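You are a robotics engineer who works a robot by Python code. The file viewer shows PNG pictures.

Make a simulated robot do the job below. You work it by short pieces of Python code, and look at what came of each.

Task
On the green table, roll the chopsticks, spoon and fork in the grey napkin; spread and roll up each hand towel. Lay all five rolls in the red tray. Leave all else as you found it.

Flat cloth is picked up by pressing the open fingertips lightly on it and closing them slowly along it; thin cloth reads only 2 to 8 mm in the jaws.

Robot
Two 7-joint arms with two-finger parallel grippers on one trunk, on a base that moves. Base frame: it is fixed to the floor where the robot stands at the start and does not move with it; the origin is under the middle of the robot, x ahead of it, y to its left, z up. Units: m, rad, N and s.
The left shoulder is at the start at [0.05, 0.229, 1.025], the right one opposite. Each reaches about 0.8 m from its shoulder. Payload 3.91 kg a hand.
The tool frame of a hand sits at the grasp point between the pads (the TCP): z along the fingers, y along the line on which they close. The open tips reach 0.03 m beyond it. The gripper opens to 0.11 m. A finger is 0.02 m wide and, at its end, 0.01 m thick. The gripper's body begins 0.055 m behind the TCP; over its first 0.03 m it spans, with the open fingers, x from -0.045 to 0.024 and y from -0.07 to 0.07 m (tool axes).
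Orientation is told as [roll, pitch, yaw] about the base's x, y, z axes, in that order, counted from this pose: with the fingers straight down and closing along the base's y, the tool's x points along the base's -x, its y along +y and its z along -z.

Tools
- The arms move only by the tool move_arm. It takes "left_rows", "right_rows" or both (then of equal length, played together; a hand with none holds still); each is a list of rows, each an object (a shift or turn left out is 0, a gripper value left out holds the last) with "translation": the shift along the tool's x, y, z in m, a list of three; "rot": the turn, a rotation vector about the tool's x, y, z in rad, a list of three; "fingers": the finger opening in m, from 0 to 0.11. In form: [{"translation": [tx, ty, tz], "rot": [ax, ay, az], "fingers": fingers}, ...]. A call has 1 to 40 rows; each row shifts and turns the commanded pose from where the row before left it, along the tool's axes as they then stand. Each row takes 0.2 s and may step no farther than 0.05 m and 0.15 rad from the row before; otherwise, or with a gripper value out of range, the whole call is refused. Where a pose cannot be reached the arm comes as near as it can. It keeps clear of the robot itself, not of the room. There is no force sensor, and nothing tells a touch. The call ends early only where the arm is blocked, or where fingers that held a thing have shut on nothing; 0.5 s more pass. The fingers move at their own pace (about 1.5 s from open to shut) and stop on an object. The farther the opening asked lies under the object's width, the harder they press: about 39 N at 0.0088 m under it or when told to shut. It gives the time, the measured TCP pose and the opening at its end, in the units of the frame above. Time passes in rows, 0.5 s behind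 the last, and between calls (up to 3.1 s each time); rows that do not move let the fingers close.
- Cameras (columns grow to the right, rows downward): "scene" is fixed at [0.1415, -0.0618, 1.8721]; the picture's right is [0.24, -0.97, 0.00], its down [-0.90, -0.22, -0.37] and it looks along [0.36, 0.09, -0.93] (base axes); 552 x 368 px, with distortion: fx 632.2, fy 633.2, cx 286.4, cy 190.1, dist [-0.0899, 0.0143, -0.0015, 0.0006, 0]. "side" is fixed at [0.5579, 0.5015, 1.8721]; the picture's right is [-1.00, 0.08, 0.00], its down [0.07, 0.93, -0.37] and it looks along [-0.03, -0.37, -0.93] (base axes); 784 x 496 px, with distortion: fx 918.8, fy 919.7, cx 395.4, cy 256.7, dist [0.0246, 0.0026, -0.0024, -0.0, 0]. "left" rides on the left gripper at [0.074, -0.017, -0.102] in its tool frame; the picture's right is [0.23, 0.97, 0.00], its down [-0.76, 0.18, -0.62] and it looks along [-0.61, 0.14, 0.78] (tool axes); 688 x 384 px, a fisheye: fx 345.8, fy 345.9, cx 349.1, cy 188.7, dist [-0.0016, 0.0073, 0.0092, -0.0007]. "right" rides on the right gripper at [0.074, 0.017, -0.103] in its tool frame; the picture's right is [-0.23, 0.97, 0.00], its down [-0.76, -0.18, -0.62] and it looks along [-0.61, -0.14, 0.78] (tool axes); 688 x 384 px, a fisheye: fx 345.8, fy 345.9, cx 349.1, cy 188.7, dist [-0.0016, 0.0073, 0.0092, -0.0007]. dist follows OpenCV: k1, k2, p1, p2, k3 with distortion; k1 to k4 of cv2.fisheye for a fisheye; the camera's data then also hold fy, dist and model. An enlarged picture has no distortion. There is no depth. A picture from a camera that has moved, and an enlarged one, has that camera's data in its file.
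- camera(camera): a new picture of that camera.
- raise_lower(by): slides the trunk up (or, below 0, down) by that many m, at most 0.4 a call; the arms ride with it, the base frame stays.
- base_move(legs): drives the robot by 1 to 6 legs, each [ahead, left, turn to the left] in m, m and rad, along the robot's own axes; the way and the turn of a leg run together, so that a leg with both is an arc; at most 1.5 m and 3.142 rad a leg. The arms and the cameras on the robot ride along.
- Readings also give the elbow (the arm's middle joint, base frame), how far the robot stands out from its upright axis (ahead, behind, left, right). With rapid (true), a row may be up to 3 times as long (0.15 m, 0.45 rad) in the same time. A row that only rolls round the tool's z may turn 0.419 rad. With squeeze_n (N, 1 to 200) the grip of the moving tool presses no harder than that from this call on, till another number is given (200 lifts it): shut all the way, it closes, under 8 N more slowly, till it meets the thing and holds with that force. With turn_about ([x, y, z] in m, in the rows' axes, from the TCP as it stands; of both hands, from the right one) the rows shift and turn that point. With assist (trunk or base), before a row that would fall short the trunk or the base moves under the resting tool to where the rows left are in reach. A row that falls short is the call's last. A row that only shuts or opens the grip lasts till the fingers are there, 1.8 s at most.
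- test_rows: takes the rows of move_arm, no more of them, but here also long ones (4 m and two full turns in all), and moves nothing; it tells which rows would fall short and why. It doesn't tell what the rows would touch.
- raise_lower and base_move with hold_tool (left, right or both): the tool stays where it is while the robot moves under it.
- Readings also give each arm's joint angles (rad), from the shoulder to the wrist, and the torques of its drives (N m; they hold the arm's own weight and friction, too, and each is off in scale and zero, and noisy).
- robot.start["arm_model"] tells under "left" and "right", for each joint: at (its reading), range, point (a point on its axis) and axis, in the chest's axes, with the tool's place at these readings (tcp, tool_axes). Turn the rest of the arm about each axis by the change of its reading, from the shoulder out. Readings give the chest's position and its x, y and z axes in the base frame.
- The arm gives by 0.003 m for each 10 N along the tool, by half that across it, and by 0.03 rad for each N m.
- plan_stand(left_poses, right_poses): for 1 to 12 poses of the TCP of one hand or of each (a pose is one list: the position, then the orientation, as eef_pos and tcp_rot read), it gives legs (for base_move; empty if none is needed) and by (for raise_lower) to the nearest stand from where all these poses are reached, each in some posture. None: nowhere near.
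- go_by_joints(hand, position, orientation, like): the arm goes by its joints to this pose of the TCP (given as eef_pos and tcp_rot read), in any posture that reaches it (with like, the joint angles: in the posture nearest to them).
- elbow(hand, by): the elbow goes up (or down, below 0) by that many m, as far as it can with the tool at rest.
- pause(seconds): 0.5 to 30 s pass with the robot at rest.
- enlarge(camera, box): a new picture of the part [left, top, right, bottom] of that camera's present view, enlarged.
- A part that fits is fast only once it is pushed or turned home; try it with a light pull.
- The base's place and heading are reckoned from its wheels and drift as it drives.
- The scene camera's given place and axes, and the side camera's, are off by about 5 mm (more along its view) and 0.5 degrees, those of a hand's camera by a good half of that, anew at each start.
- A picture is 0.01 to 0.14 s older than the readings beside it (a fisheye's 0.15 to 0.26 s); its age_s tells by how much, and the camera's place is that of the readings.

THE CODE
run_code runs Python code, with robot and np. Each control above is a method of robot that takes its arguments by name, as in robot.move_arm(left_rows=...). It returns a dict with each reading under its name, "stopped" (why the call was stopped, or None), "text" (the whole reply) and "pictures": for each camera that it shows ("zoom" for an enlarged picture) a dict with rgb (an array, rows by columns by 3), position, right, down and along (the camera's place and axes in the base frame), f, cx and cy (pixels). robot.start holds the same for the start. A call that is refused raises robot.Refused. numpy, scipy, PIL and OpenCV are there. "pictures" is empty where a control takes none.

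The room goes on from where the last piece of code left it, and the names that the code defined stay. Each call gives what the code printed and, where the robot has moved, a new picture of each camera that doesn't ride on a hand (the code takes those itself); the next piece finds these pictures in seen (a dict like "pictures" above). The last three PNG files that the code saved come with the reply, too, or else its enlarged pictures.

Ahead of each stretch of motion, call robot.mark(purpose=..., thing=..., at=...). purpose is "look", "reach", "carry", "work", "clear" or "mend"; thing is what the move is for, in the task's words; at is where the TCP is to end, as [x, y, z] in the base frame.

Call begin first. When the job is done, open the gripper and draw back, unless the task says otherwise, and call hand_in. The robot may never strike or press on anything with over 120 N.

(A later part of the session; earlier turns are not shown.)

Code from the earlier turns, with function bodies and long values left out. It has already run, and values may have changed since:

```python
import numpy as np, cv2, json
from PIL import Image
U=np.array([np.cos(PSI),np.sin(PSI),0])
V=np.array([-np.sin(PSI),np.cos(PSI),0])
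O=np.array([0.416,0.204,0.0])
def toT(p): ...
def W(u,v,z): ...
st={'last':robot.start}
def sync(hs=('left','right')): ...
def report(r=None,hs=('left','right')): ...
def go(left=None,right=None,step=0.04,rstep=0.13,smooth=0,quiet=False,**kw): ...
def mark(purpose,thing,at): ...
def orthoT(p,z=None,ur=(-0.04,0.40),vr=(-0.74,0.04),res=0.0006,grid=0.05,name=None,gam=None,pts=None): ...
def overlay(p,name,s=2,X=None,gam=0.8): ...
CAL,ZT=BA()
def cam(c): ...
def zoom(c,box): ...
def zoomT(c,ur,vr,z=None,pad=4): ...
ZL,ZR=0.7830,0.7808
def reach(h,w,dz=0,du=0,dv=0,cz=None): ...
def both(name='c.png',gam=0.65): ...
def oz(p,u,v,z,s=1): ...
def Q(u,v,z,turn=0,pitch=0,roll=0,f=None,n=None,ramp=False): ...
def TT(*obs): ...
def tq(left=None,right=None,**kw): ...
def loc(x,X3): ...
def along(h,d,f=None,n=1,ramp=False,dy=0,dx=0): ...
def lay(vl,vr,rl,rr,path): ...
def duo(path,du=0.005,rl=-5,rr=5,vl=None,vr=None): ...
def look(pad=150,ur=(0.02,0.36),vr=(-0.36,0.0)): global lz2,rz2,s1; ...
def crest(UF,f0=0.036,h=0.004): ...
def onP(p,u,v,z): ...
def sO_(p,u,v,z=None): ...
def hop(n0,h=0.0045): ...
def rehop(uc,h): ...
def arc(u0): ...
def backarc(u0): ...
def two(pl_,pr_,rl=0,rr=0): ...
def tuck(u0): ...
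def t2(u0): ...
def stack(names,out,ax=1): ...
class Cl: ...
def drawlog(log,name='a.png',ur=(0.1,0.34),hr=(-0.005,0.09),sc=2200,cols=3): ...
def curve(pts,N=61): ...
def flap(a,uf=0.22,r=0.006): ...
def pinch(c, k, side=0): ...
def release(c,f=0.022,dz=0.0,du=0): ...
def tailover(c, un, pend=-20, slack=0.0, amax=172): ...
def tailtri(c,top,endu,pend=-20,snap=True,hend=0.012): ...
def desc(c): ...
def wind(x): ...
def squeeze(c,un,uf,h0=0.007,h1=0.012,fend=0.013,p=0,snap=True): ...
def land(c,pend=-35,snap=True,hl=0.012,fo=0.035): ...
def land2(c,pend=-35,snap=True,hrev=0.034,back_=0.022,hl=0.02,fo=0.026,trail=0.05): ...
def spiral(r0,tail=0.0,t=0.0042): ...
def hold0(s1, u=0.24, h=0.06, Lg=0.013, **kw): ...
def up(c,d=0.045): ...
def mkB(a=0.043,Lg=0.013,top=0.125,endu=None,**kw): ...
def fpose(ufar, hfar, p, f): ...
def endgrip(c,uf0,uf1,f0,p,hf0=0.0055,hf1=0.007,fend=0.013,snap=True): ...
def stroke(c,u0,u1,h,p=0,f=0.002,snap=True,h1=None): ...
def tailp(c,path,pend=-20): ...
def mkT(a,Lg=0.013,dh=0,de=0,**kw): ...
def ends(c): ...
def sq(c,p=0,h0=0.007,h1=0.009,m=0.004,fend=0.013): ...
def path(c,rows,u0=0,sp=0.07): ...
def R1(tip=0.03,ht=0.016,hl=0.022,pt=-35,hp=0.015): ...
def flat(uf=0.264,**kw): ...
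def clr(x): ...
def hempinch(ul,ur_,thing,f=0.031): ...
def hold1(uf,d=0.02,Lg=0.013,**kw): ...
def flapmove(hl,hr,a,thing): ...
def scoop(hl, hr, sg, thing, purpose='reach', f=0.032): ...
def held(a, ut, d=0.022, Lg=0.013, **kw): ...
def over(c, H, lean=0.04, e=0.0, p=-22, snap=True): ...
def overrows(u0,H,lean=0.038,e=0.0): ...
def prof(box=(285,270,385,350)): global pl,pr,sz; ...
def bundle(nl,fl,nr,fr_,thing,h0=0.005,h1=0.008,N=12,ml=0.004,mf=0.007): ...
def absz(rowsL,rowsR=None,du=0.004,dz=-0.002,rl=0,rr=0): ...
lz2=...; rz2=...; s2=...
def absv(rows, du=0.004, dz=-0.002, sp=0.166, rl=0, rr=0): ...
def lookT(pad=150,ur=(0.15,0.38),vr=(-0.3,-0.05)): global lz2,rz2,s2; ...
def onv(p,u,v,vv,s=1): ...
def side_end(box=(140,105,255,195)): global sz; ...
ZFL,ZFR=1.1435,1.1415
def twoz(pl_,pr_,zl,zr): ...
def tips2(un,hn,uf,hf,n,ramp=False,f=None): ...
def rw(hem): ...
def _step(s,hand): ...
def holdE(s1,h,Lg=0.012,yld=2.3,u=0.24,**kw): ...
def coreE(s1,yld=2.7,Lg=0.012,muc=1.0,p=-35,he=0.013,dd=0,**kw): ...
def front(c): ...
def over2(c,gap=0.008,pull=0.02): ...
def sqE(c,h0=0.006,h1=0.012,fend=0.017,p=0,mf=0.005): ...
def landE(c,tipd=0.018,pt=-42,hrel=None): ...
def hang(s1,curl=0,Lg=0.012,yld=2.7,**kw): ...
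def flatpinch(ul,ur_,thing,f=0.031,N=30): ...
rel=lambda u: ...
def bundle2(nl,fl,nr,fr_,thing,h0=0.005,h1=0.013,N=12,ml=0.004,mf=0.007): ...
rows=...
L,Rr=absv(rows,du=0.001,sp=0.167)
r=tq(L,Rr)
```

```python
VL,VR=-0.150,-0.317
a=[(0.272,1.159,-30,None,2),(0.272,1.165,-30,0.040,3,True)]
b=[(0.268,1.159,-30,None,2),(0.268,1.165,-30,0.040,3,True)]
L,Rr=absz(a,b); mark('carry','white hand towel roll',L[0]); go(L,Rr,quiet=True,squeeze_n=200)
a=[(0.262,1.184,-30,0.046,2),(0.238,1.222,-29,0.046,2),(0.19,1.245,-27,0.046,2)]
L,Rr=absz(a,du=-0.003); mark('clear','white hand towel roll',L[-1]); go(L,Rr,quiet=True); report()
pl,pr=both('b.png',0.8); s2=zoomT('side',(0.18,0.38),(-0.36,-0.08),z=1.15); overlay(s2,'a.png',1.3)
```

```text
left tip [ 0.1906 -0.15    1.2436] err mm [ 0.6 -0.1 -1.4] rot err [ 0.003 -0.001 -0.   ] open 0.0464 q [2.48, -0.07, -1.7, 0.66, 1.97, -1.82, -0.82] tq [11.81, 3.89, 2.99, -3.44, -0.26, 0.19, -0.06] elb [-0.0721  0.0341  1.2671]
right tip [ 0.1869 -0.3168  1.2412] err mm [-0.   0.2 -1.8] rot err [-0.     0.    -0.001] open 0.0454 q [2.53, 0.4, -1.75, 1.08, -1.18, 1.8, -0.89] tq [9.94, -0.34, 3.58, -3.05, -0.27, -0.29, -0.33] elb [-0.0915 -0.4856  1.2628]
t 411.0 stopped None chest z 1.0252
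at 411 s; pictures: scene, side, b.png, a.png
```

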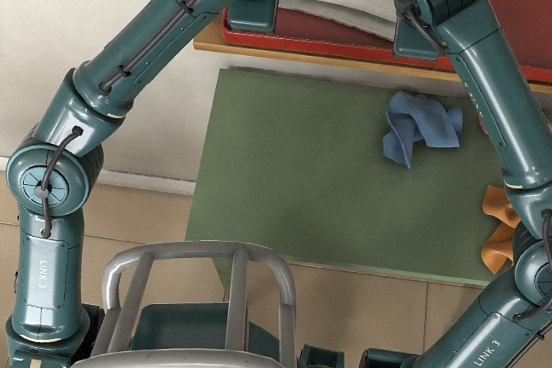

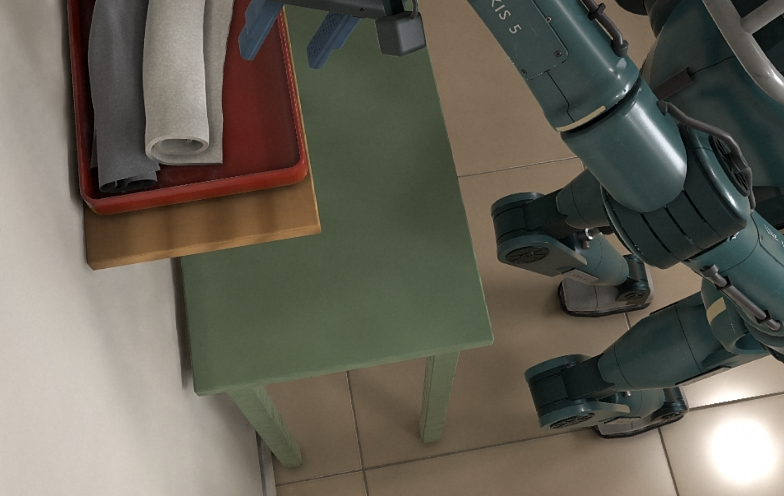

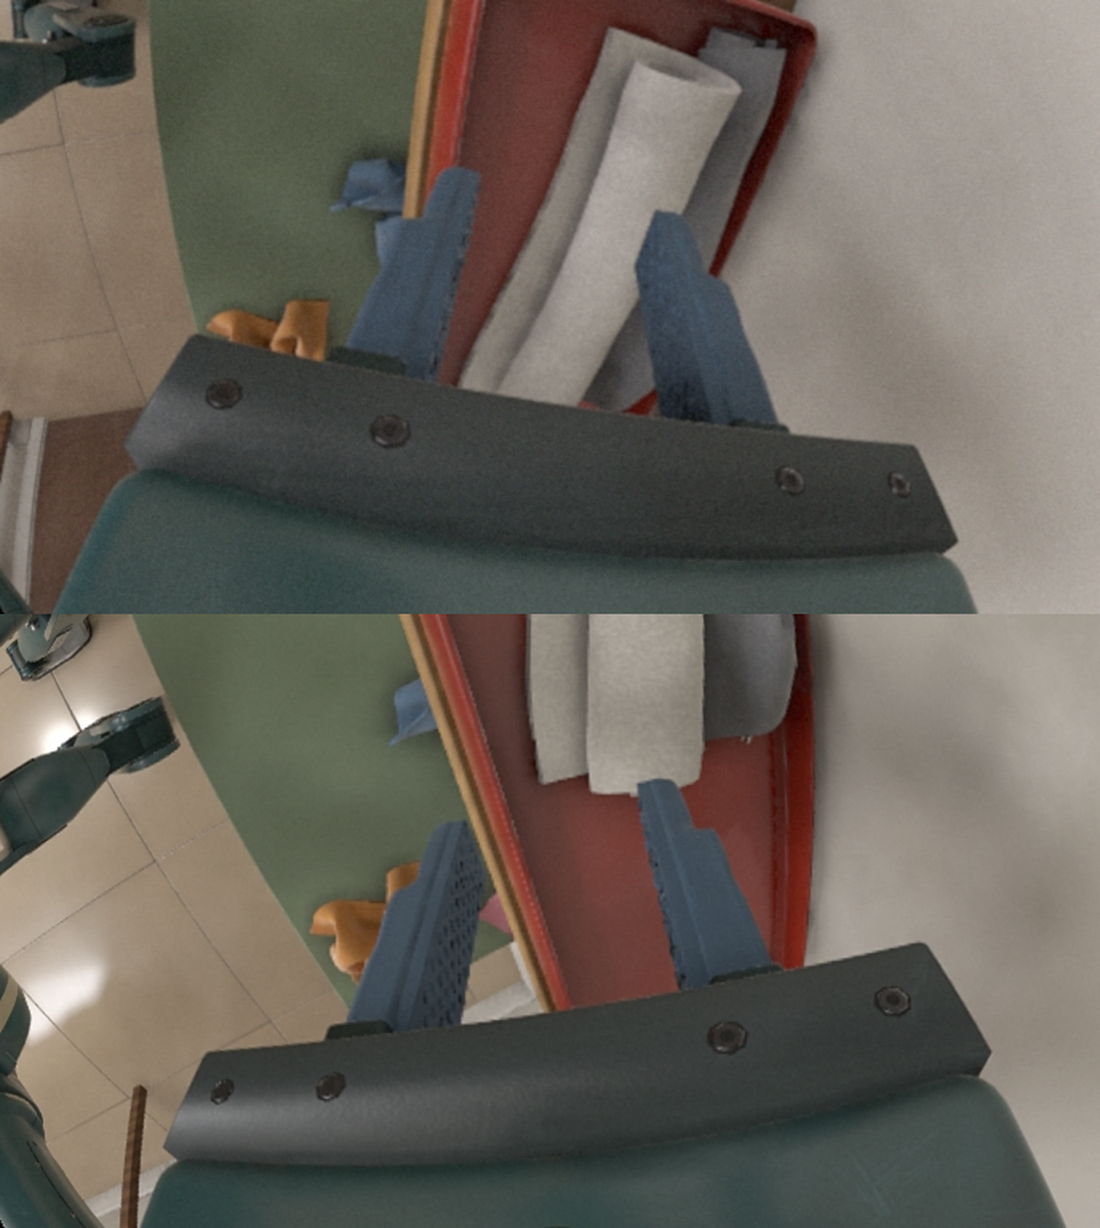

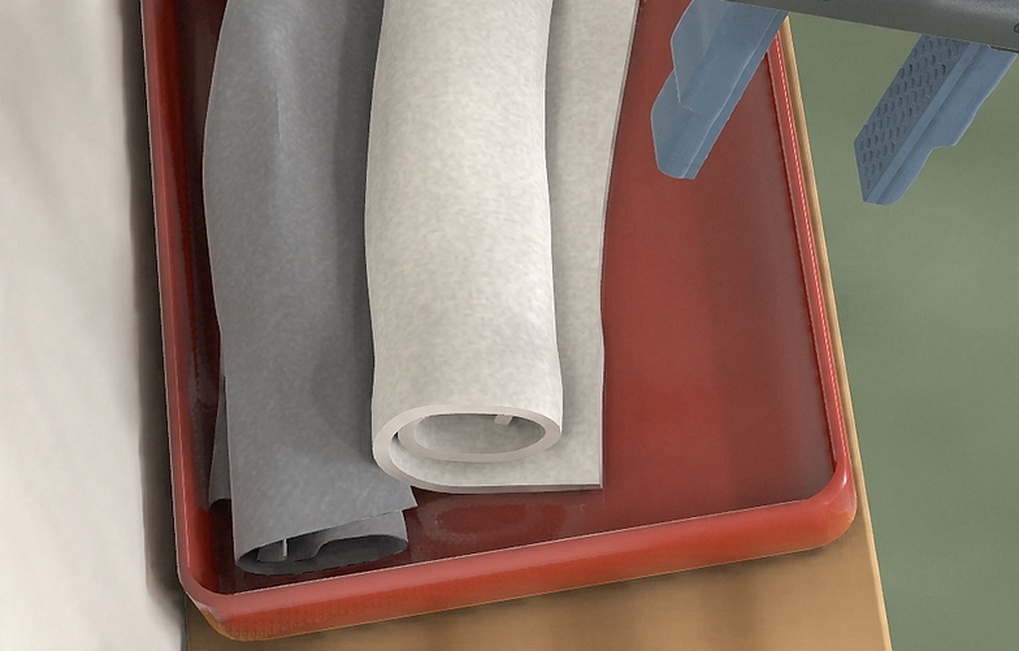

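```python
print('side hem',[oz(s2,x,y,1.147,1.3) for x,y in [(602,487),(602,300),(612,170),(640,10)]])
print('side front',[oz(s2,x,y,1.163,1.3) for x,y in [(562,420),(553,300),(547,160),(550,10)]])
print('side rear',[oz(s2,x,y,1.166,1.3) for x,y in [(373,440),(368,300),(367,160),(384,10)]])
print('L hem',[oz(pl,x,y,1.1465,1.6) for x,y in [(609,29),(580,125),(535,235),(470,360)]])
print('L front',[oz(pl,x,y,1.163,1.6) for x,y in [(637,63),(603,170),(555,280),(505,380)]])
print('R hem',[oz(pr,x,y-614,1.1445,1.6) for x,y in [(528,620),(528,700),(540,782)]])
print('R front',[oz(pr,x,y-614,1.160,1.6) for x,y in [(588,620),(587,700),(591,790)]])
print('R rear',[oz(pr,x,y-614,1.172,1.6) for x,y in [(702,620),(704,700),(698,780)]])
p=zoom('side',(135,120,235,185)); overlay(p,'a.png',1.2)
p=zoom('right',(300,0,520,140)); overlay(p,'b.png',1.2)
p=zoom('left',(340,0,520,140)); overlay(p,'c.png',1.2)
```

```text
side hem [array([ 0.2594, -0.1091,  1.147 ]), array([ 0.253 , -0.1704,  1.147 ]), array([ 0.2454, -0.2146,  1.147 ]), array([ 0.2308, -0.2708,  1.147 ])]
side front [array([ 0.2664, -0.1234,  1.163 ]), array([ 0.2651, -0.1627,  1.163 ]), array([ 0.2622, -0.2102,  1.163 ]), array([ 0.2562, -0.263 ,  1.163 ])]
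side rear [array([ 0.3188, -0.1245,  1.166 ]), array([ 0.3168, -0.1699,  1.166 ]), array([ 0.3137, -0.2172,  1.166 ]), array([ 0.3048, -0.2692,  1.166 ])]
L hem [array([ 0.2558, -0.115 ,  1.1465]), array([ 0.2543, -0.1627,  1.1465]), array([ 0.2448, -0.2243,  1.1465]), array([ 0.2206, -0.3099,  1.1465])]
L front [array([ 0.2632, -0.1248,  1.163 ]), array([ 0.2621, -0.1781,  1.163 ]), array([ 0.2527, -0.242 ,  1.163 ]), array([ 0.2372, -0.3143,  1.163 ])]
R hem [array([ 0.2344, -0.274 ,  1.1445]), array([ 0.2248, -0.3081,  1.1445]), array([ 0.2199, -0.3471,  1.1445])]
R front [array([ 0.2538, -0.279 ,  1.16  ]), array([ 0.2449, -0.3126,  1.16  ]), array([ 0.2371, -0.3536,  1.16  ])]
R rear [array([ 0.3033, -0.2896,  1.172 ]), array([ 0.298 , -0.3267,  1.172 ]), array([ 0.2885, -0.3651,  1.172 ])]
at 411 s; pictures: a.png, b.png, c.png
```

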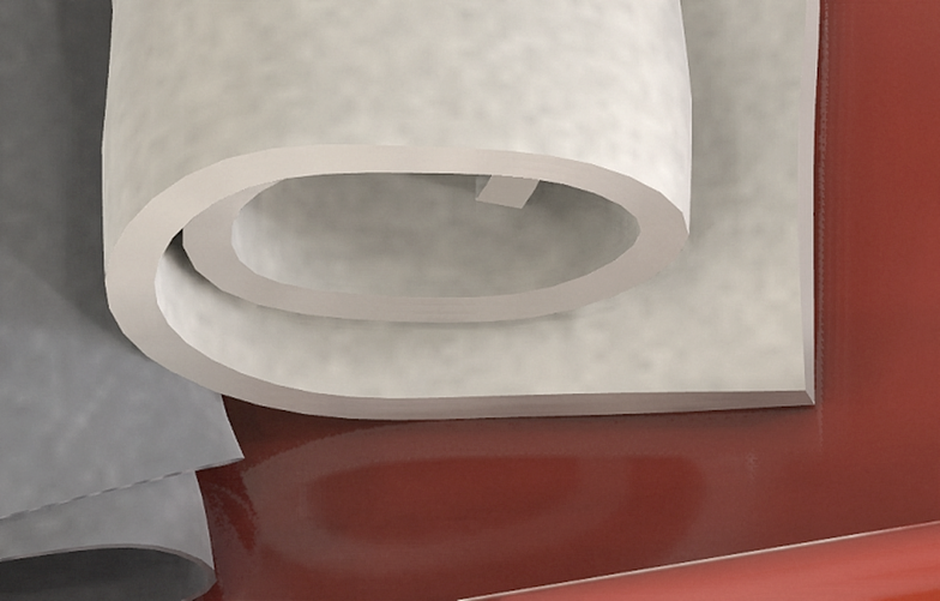

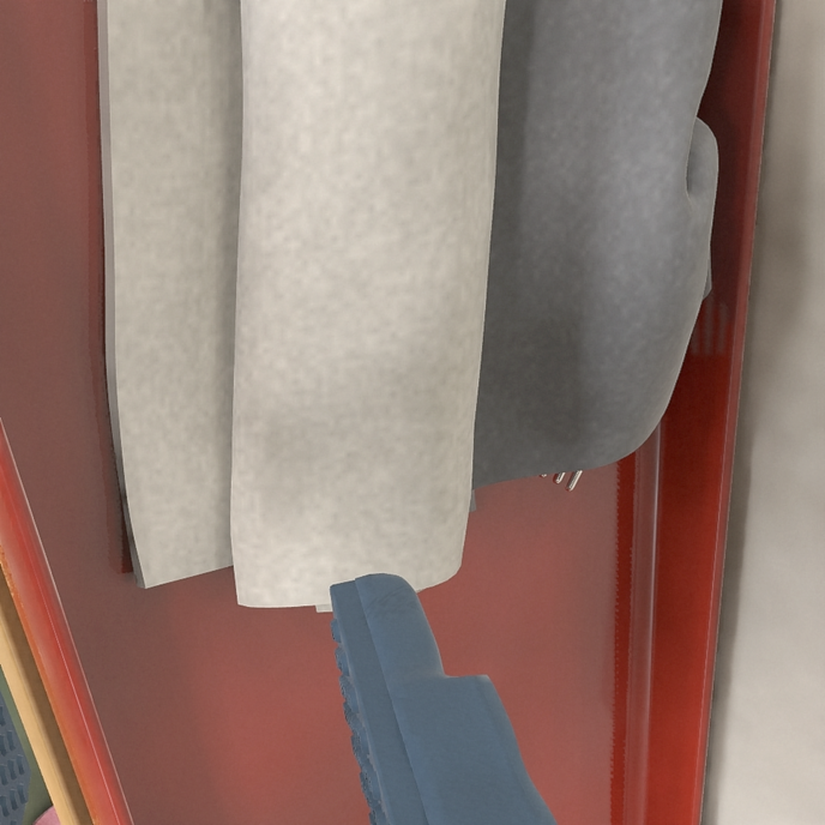

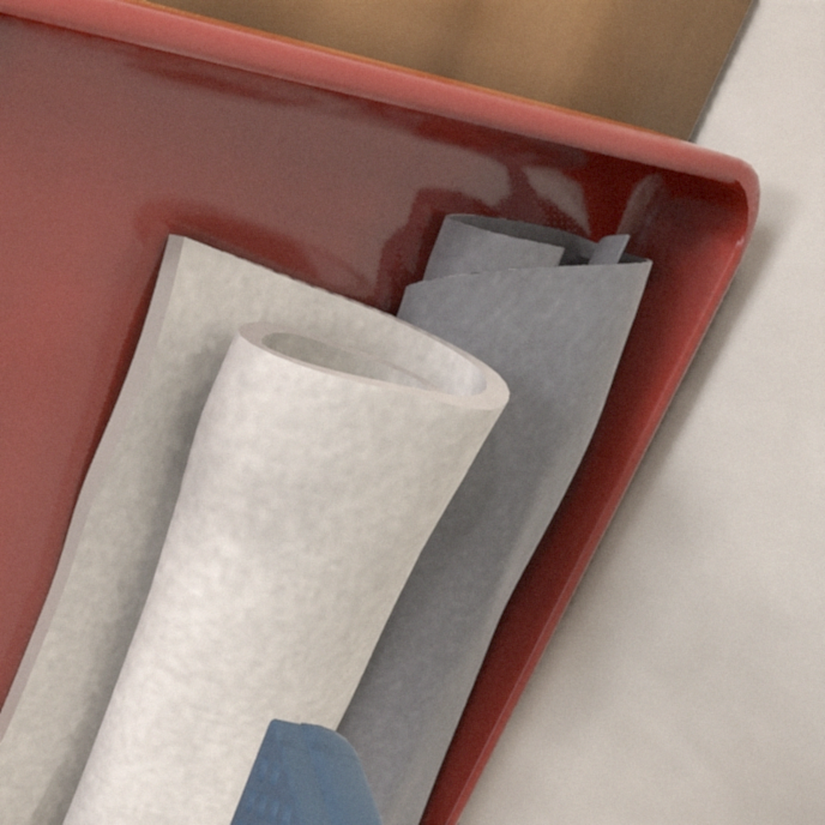

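```python
def nearf(ui,hi,pitch,f,n,ramp=False):
    # pose row from the inner corner of the near finger
    a=np.radians(-pitch); return (ui+f/2*np.cos(a),hi+f/2*np.sin(a),pitch,f,n,ramp)
VL,VR=-0.163,-0.320
for pt in (-26,-29,-32):
    hi=0.001+0.01*np.sin(np.radians(-pt))
    pl_=[nearf(0.225,0.05,pt,0.078,2),nearf(0.249,hi+0.008,pt,0.078,2),nearf(0.252,hi,pt,0.078,1),nearf(0.269,hi,pt,0.078,3)]
    pr_=[nearf(0.205,0.05,pt,0.078,2),nearf(0.220,hi+0.008,pt,0.078,2),nearf(0.222,hi,pt,0.078,1),nearf(0.250,hi,pt,0.078,3)]
    L,Rr=twoz(pl_,pr_,ZFL,ZFR); r=tq(L,Rr); print(pt,r['text'][:300])
```

```text
8 left hand would fall short: row 2, 8 (row 2: the arm would meet the robot's body; short by 0.023 m and 0.0 rad; the last pose is in reach with the trunk moved by 0.15 m; with assist the robot looks for a place from which the rows are in reach)
-26 left hand would fall short: row 2, 8 (row 2: the arm would meet the robot's body; short by 0.023 m and 0.0 rad; the last pose is in reach with the trunk moved by 0.15 m; with assist the robot looks for a place from which the rows are in reach)
8 left hand would fall short: row 8 (row 8: the arm is stretched; short by 0.005 m and 0.0 rad; the last pose is in reach with the trunk moved by 0.15 m; with assist the robot looks for a place from which the rows are in reach)
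-29 left hand would fall short: row 8 (row 8: the arm is stretched; short by 0.005 m and 0.0 rad; the last pose is in reach with the trunk moved by 0.15 m; with assist the robot looks for a place from which the rows are in reach)
8 every row is in reach
-32 every row is in reach
at 411 s; pictures: scene, side
```

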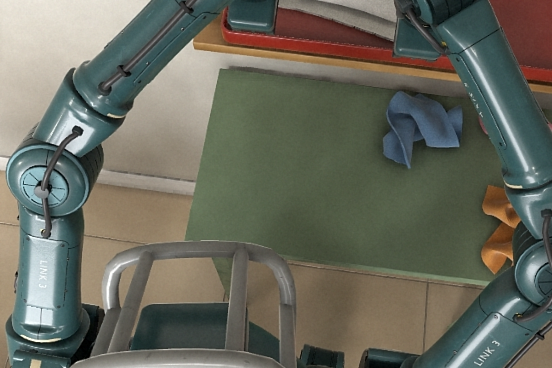

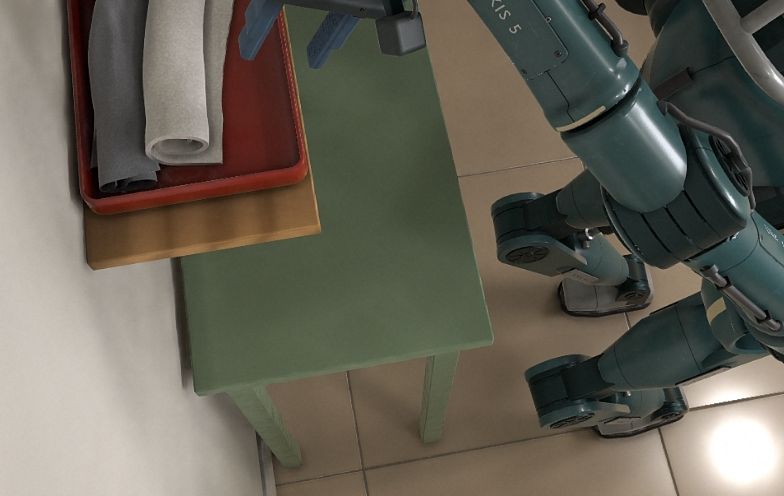

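```python
VL,VR=-0.150,-0.308
for pt in (-14,-18,-22,-26):
    hi=0.0012+0.01*np.sin(np.radians(-pt))
    pr_=[nearf(0.218,0.055,pt,0.078,2),nearf(0.228,hi+0.010,pt,0.078,2),nearf(0.229,hi,pt,0.078,1),nearf(0.251,hi,pt,0.078,4)]
    L,Rr=twoz(pr_,pr_,ZFL,ZFR); r=tq(None,Rr); print(pt,r['text'][:200])
    if 'every row' in r['text']: break
if 'every row' in r['text']:
    mark('work','white hand towel roll',Rr[-1]); go(None,Rr,quiet=True,squeeze_n=200); report(hs=('right',))
    pr=cam('right'); overlay(pr,'b.png',1.6); s2=zoomT('side',(0.18,0.38),(-0.36,-0.08),z=1.15); overlay(s2,'a.png',1.3); pl=zoom('left',(260,0,520,260)); overlay(pl,'c.png',1.2)
```

```text
9 every row is in reach
-14 every row is in reach
right tip [ 0.2826 -0.3084  1.1581] err mm [-5.9 -0.5  3.6] rot err [0.003 0.011 0.001] open 0.0787 q [2.25, 0.02, -2.06, 0.31, -0.98, 1.86, -1.3] tq [7.69, 0.98, -0.07, -1.14, -0.4, -0.86, -0.28] elb [-0.016  -0.3691  1.214 ]
t 413.6 stopped None chest z 1.0252
at 414 s; pictures: scene, side, b.png, a.png, c.png
```

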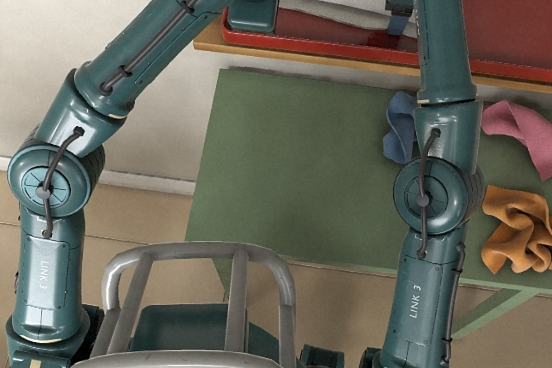

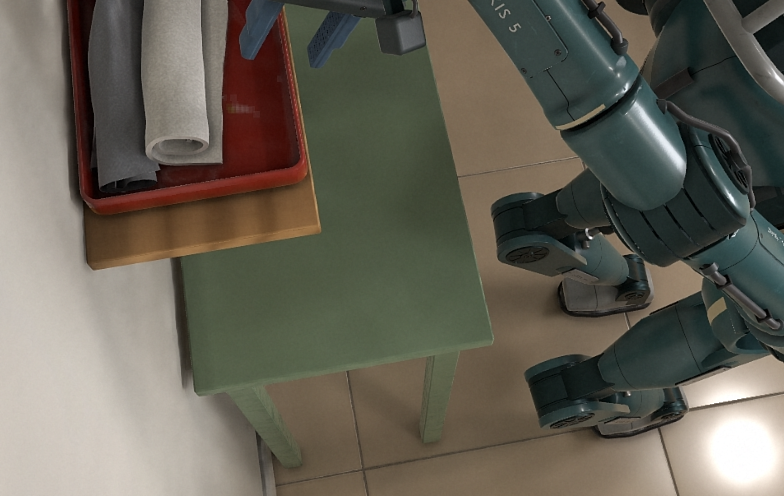

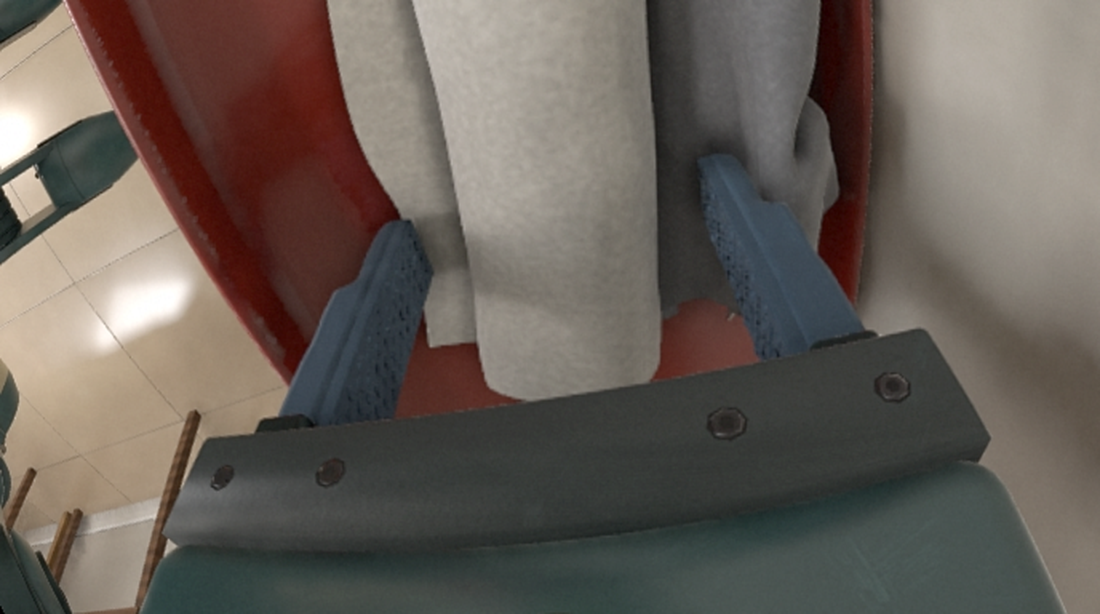

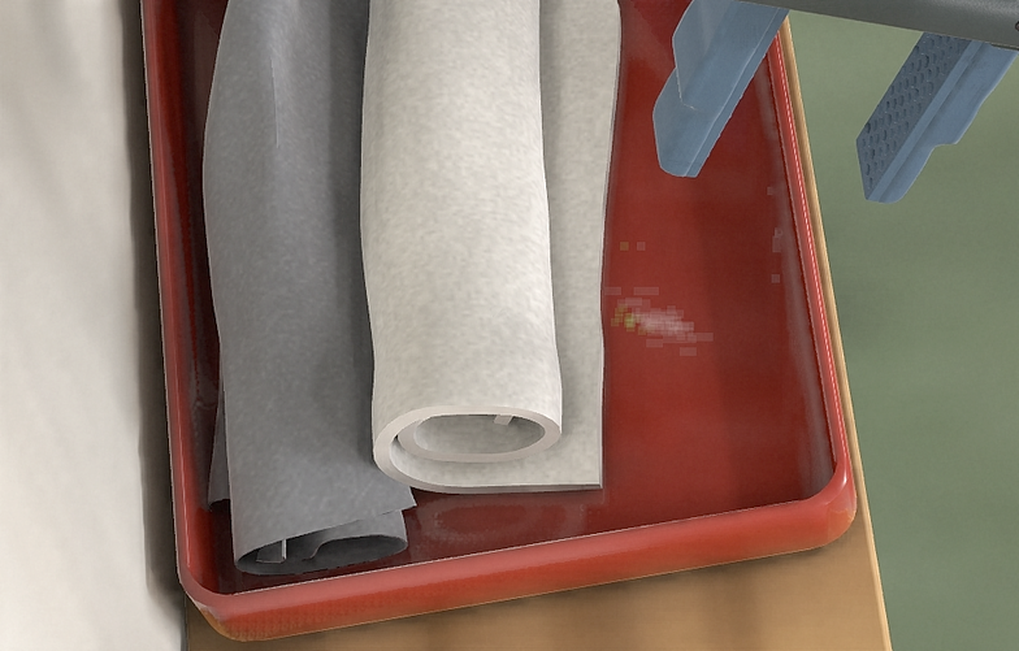

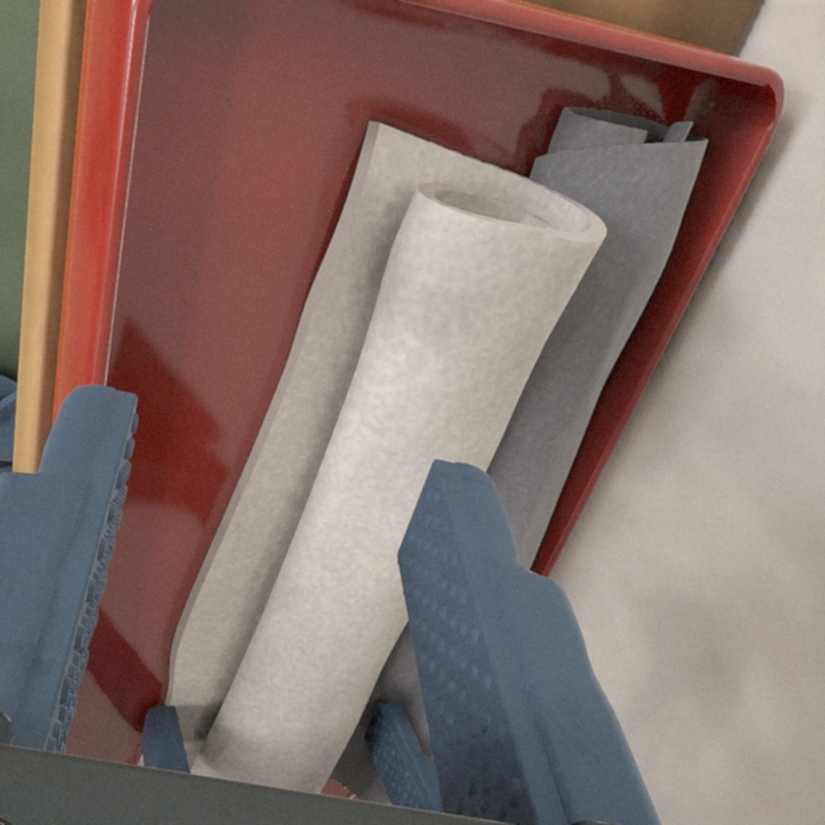

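```python
pr_=[(0.281,0.032,-15,0.078,1),(0.268,0.062,-20,0.078,2),(0.19,0.10,-26,0.06,3)]
L,Rr=twoz(pr_,pr_,ZFL,ZFR); r=tq(None,Rr); print(r['text'][:200])
mark('clear','white hand towel roll',Rr[-1]); go(None,Rr,quiet=True); report(hs=('right',))
pr=zoom('right',(280,0,580,200)); overlay(pr,'b.png',1.4); s2=zoomT('side',(0.18,0.38),(-0.36,-0.08),z=1.15); overlay(s2,'a.png',1.3); pl=zoom('left',(260,0,540,280)); overlay(pl,'c.png',1.2)
```

```text
6 every row is in reach
every row is in reach
right tip [ 0.1894 -0.3086  1.2402] err mm [-0.7 -0.6 -1.4] rot err [ 0.    -0.004  0.003] open 0.0595 q [2.65, 0.33, -2.02, 1.04, -0.97, 1.69, -0.96] tq [9.58, -0.93, 2.89, -3.66, -0.29, -0.32, -0.18] elb [-0.1129 -0.4656  1.283 ]
t 415.5 stopped None chest z 1.0247
at 415 s; pictures: scene, side, b.png, a.png, c.png
```

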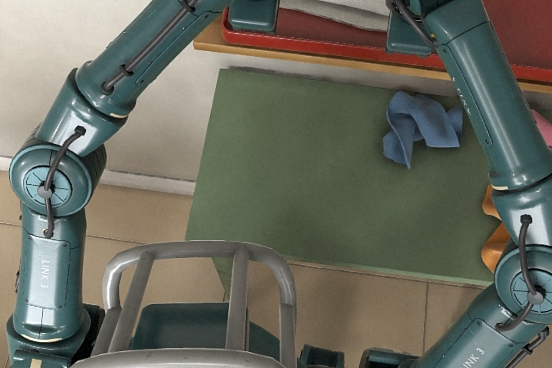

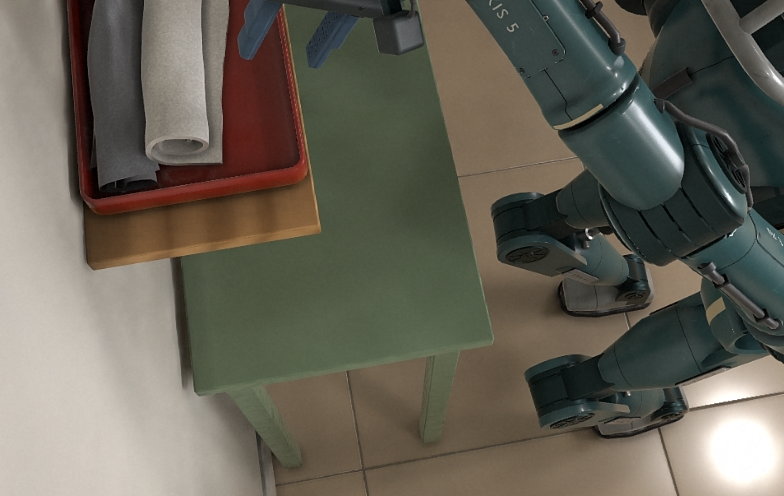

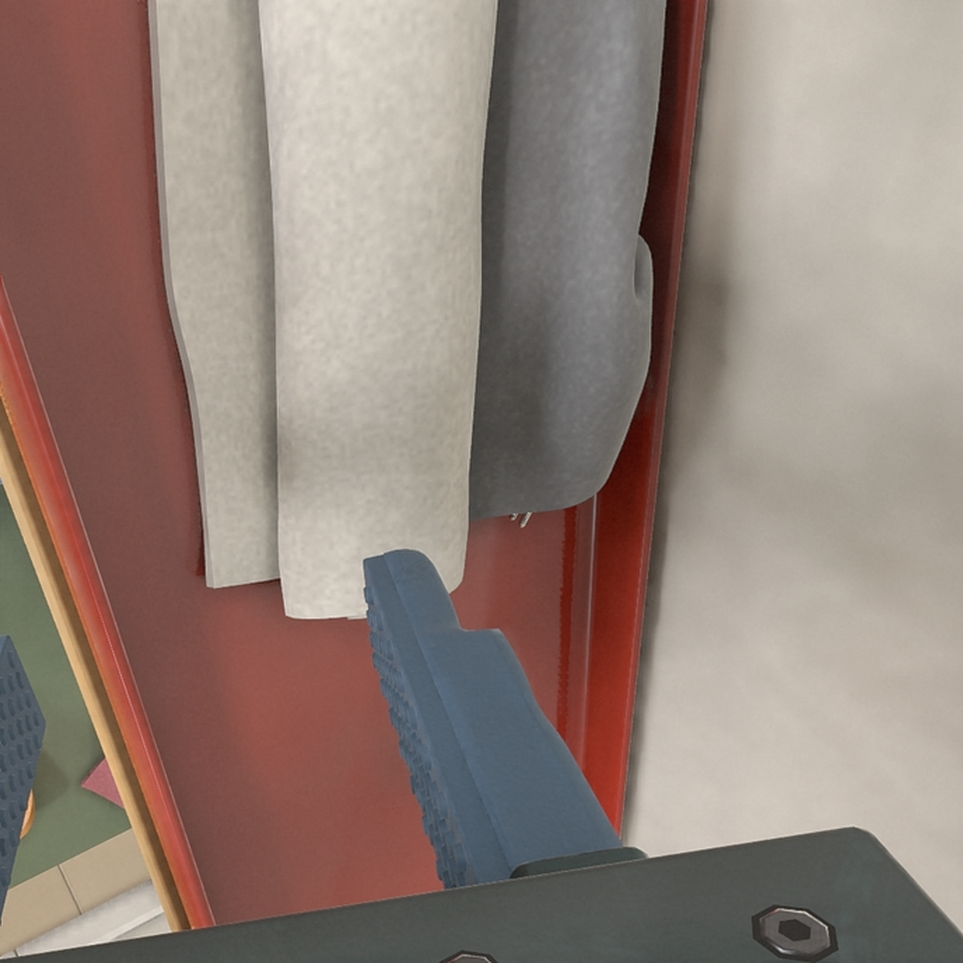

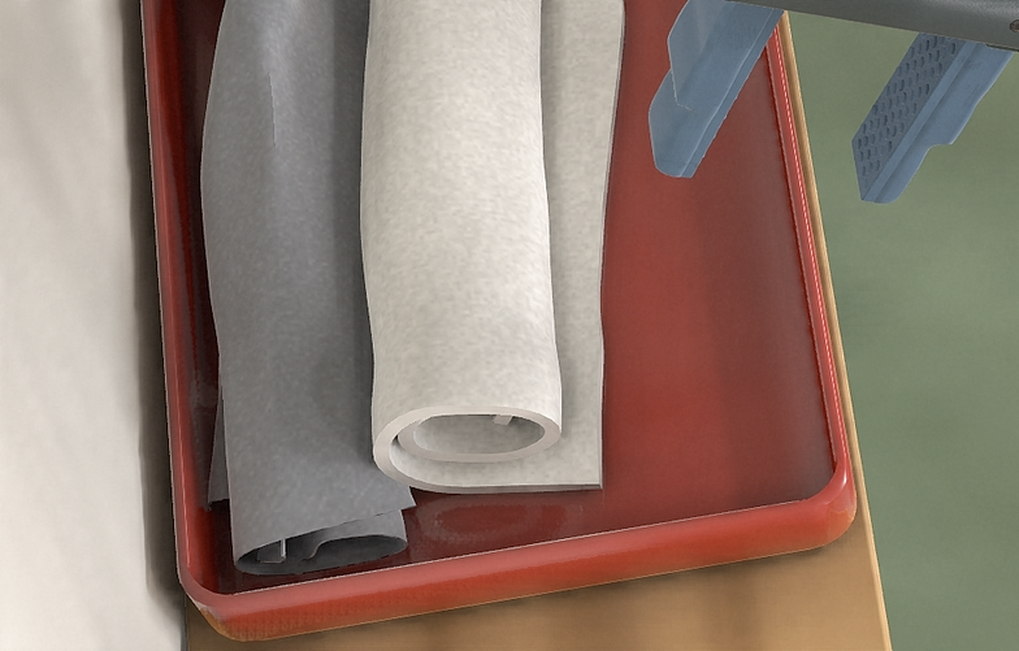

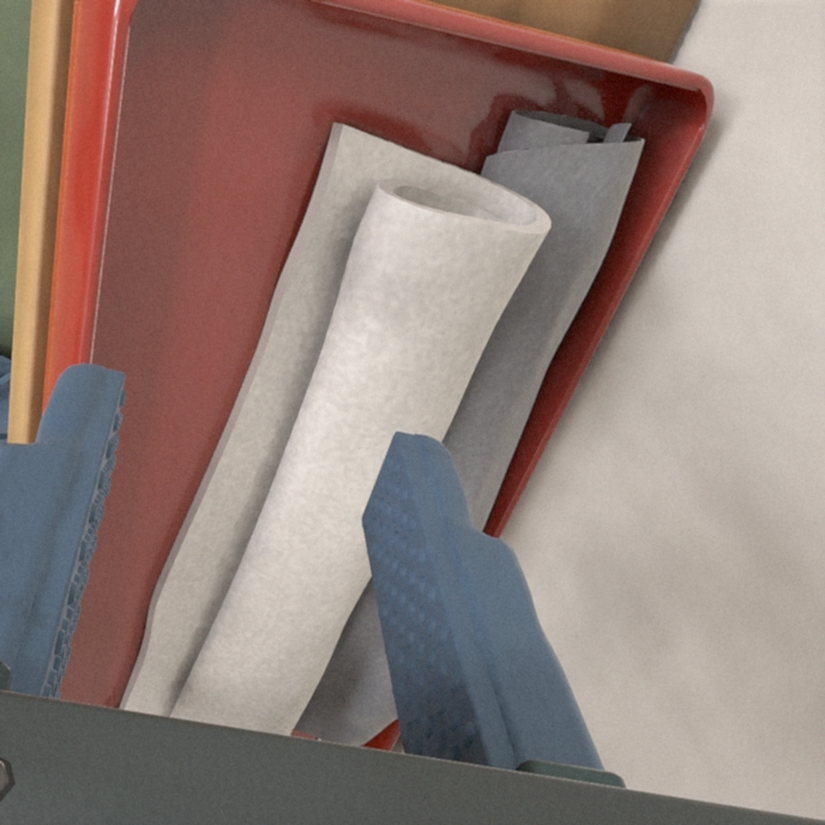

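```python
print(O,U,V, np.degrees(np.arctan2(U[1],U[0])), toT(np.array([0,0,0.])))
s1=zoomT('scene',(0.17,0.38),(-0.53,-0.31)); overlay(s1,'a.png',1.5); orthoT(s1,ZT+0.01,(0.16,0.38),(-0.54,-0.3),0.00025,0.02,name='b.png',gam=0.7)
pl,pr=both('c.png',0.8)
print({k:v for k,v in st['last'].items() if k not in('pictures','text')})
```

```text
[0.416 0.204 0.   ] [0.99549089 0.09485717 0.        ] [-0.09485717  0.99549089  0.        ] 5.443099053742821 [-0.4335 -0.1636  0.    ]
{'stopped': None, 't': 415.5, 'left_eef_pos': [0.6062, 0.0708, 1.2706], 'left_tcp_rot': [0.473, 0.003, -1.476], 'left_opening': 0.0464, 'left_joint angles': [2.482, -0.075, -1.7, 0.656, 1.967, -1.819, -0.82], 'left_joint torques': [11.98, 4.02, 2.54, -3.07, -0.35, 0.3, -0.03], 'left_elbow': [0.3408, 0.23, 1.2659], 'right_eef_pos': [0.6206, -0.0865, 1.2671], 'right_tcp_rot': [0.458, 0.0, -1.473], 'right_opening': 0.0595, 'right_joint angles': [2.646, 0.333, -2.016, 1.04, -0.967, 1.691, -0.96], 'right_joint torques': [9.58, -0.93, 2.89, -3.66, -0.29, -0.32, -0.18], 'right_elbow': [0.3478, -0.2702, 1.283], "right joints allow a turn about the tool's z of": [4.189, -2.094], 'trunk travel left (down, up)': [-0.245, 0.258], 'robot x, y, heading': [0.1213, 0.0211, 0.097], 'stands out': [0.54, 0.3, 0.3, 0.39], 'chest position': [0.1194, 0.0224, 1.0247], 'chest axes': [[0.9955, 0.095, 0.0003], [-0.095, 0.9955, 0.0002], [-0.0002, -0.0002, 1.0]]}
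at 415 s; pictures: a.png, b.png, c.png
```

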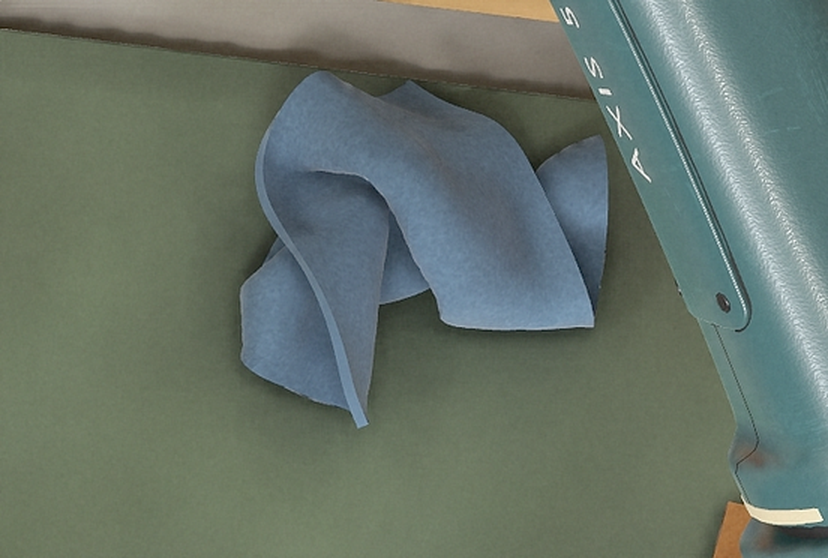

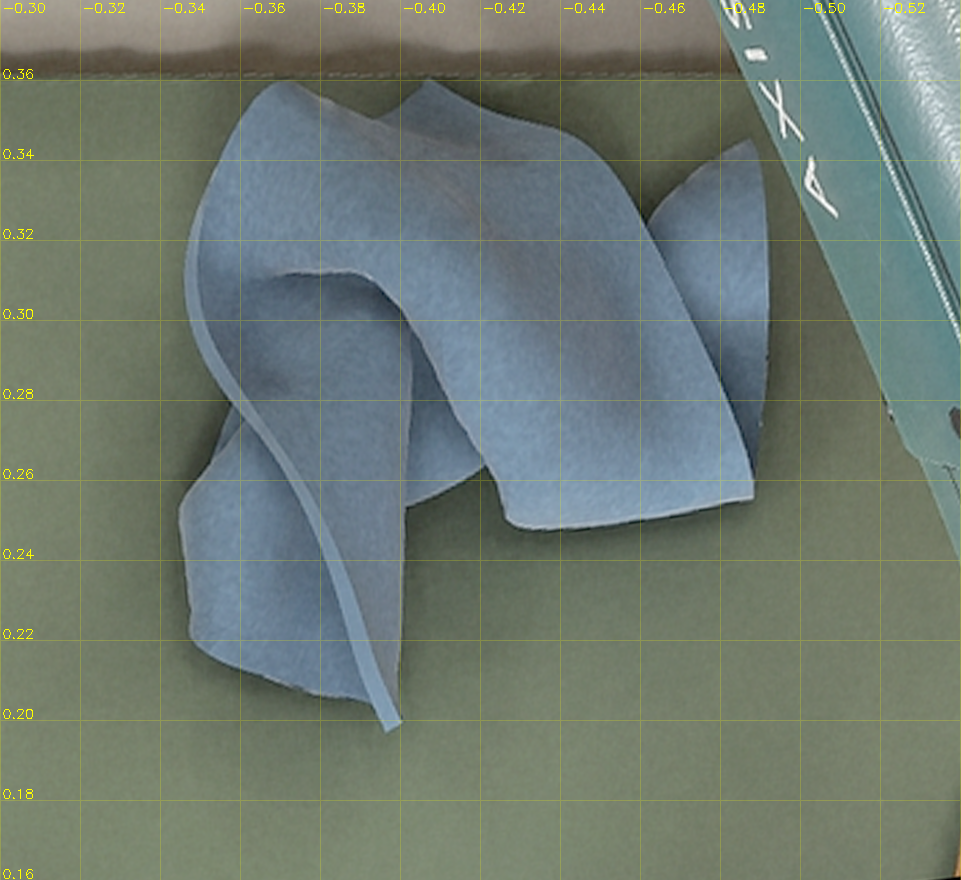

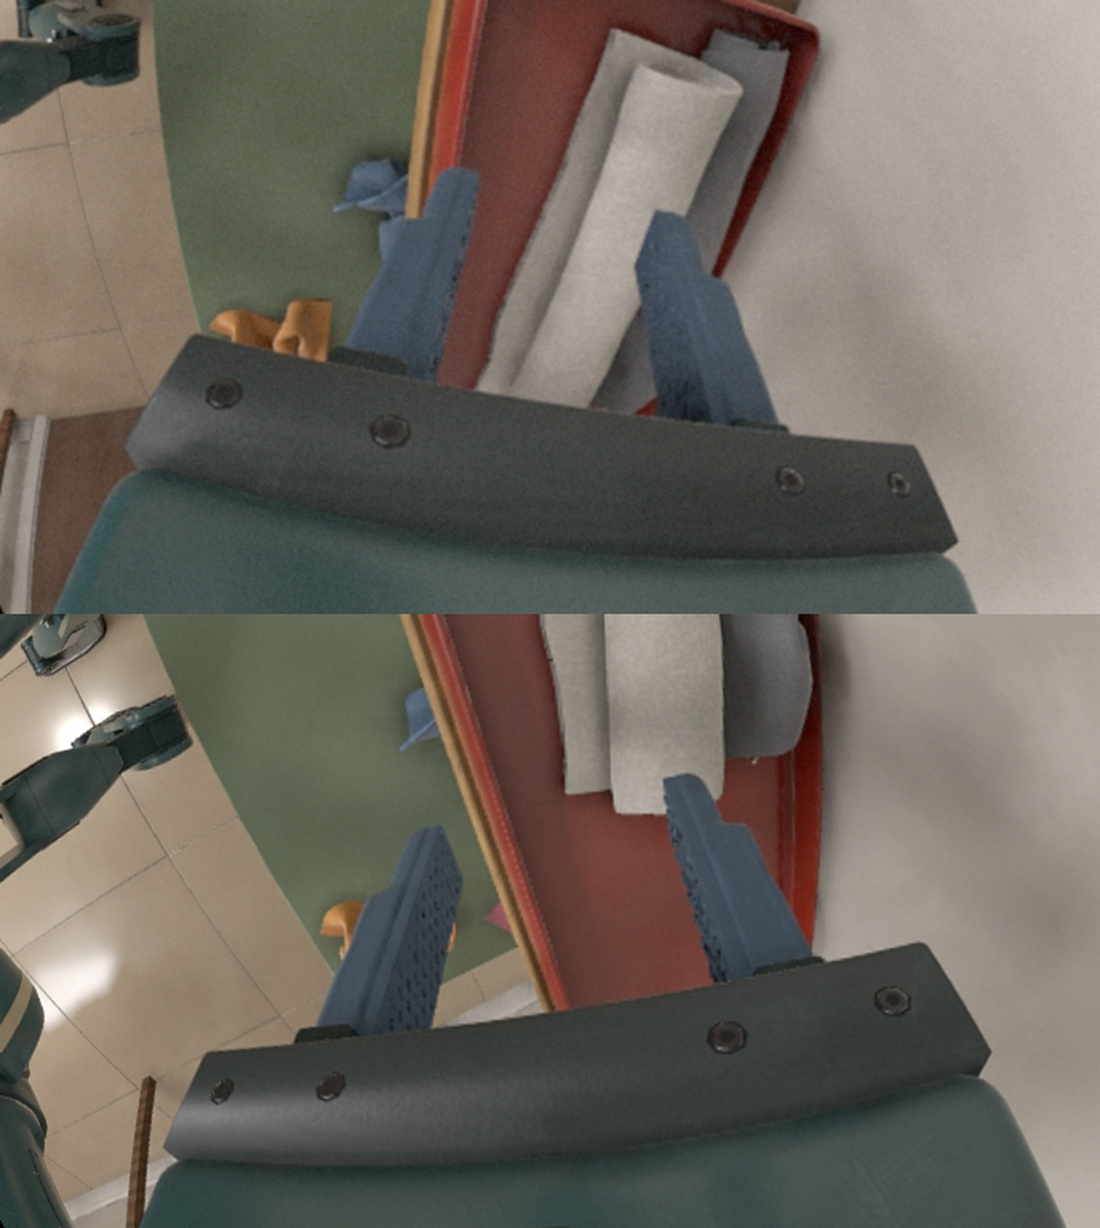

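```python
print('limit',reach('left',Q(0.303,-0.163,1.168,0,-29)), reach('right',Q(0.289,-0.308,1.155,0,-14)))
for s in (0.20,0.24,0.27,0.30):
  for dz in (0,0.12,0.18):
    o=[]
    for u,pt in ((0.355,-30),(0.355,-45),(0.295,-30),(0.235,-12)):
        o.append((reach('left',Q(u,-0.427,1.16,0,pt),dz=dz,dv=-s),reach('right',Q(u,-0.593,1.16,0,pt),dz=dz,dv=-s)))
    print(s,dz,o)
  print('   table',[(reach('left',Q(u,-0.285,0.8,0,pt),dv=-s),reach('right',Q(u,-0.455,0.8,0,pt),dv=-s)) for u,pt in((0.29,-7),(0.06,0))])
print('now',[(reach('left',Q(u,-0.08,0.8,0,pt)),reach('right',Q(u,-0.25,0.8,0,pt))) for u,pt in((0.29,-7),(0.06,0))])
```

```text
limit 0.617 0.61
0.2 0 [(0.675, 0.603), (0.625, 0.546), (0.631, 0.554), (0.647, 0.572)]
0.2 0.12 [(0.626, 0.548), (0.578, 0.493), (0.578, 0.493), (0.591, 0.507)]
0.2 0.18 [(0.609, 0.528), (0.564, 0.475), (0.56, 0.471), (0.57, 0.483)]
   table [(0.55, 0.541), (0.361, 0.346)]
0.24 0 [(0.658, 0.604), (0.606, 0.547), (0.613, 0.554), (0.629, 0.572)]
0.24 0.12 [(0.608, 0.548), (0.559, 0.493), (0.559, 0.493), (0.571, 0.508)]
0.24 0.18 [(0.59, 0.529), (0.543, 0.476), (0.539, 0.471), (0.55, 0.484)]
   table [(0.54, 0.551), (0.345, 0.363)]
0.27 0 [(0.647, 0.606), (0.594, 0.549), (0.601, 0.557), (0.618, 0.575)]
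0.27 0.12 [(0.595, 0.551), (0.545, 0.496), (0.545, 0.496), (0.558, 0.511)]
0.27 0.18 [(0.577, 0.531), (0.529, 0.479), (0.525, 0.474), (0.536, 0.486)]
   table [(0.534, 0.561), (0.335, 0.378)]
0.3 0 [(0.636, 0.61), (0.583, 0.553), (0.59, 0.561), (0.607, 0.579)]
0.3 0.12 [(0.584, 0.555), (0.533, 0.5), (0.533, 0.5), (0.546, 0.515)]
0.3 0.18 [(0.566, 0.535), (0.517, 0.483), (0.513, 0.479), (0.524, 0.491)]
   table [(0.529, 0.572), (0.328, 0.394)]
now [(0.549, 0.542), (0.358, 0.348)]
at 415 s; pictures: none, as the robot has not moved
```

```python
pl0,pr0=pl,pr
s0=cam('scene')
mark('reach','blue hand towel',W(0.21,-0.40,0.83))
r=robot.base_move(legs=[[0,-0.27,0]]); st['last']=r; sync(); print(r['text'][:300]); print(r['robot x, y, heading'],toT(np.array([*r['robot x, y, heading'][:2],0])),r['chest axes']); report()
pl,pr=both('c.png',0.8)
a=orthoT(pl,ZL,(-0.04,0.22),(-0.76,-0.2),0.0005,0.02,gam=0.8); b=orthoT(pr,ZR,(-0.04,0.22),(-0.76,-0.2),0.0005,0.02,gam=0.8)
Image.fromarray(np.vstack([a,b])).save('a.png')
a=orthoT(pl0,ZL,(-0.04,0.22),(-0.76,-0.2),0.0005,0.02,gam=0.8); b=orthoT(pr0,ZR,(-0.04,0.22),(-0.76,-0.2),0.0005,0.02,gam=0.8)
Image.fromarray(np.vstack([a,b])).save('b.png')
```

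```text
t: 418.5
left_eef_pos: [0.6328, -0.1963, 1.2702]
left_tcp_rot: [0.473, 0.004, -1.473]
left_opening: 0.0464
left_joint angles: [2.482, -0.075, -1.702, 0.658, 1.967, -1.819, -0.82]
left_joint torques: [11.79, 4.29, 2.71, -3.05, -0.31, 0.34, -0.02]
left_elbow: [0.3671, -0.038, 1.2659]
right_eef_pos: [0
[0.1436, -0.2455, 0.101] [-0.3138 -0.4216  0.    ] [[0.9951, 0.0985, 0.0], [-0.0985, 0.9951, -0.0003], [0.0, 0.0003, 1.0]]
left tip [ 0.1915 -0.4189  1.2435] err mm [0. 0. 0.] rot err [0. 0. 0.] open 0.0464 q [2.48, -0.08, -1.7, 0.66, 1.97, -1.82, -0.82] tq [11.79, 4.29, 2.71, -3.05, -0.31, 0.34, -0.02] elb [-0.0716 -0.2363  1.2659]
right tip [ 0.1913 -0.5768  1.24  ] err mm [0. 0. 0.] rot err [0. 0. 0.] open 0.0595 q [2.64, 0.33, -2.02, 1.03, -0.97, 1.7, -0.96] tq [10.55, -0.46, 2.86, -3.62, -0.32, -0.39, -0.17] elb [-0.1104 -0.7349  1.283 ]
t 418.5 stopped None chest z 1.0249
at 419 s; pictures: scene, side, c.png, a.png, b.png
```

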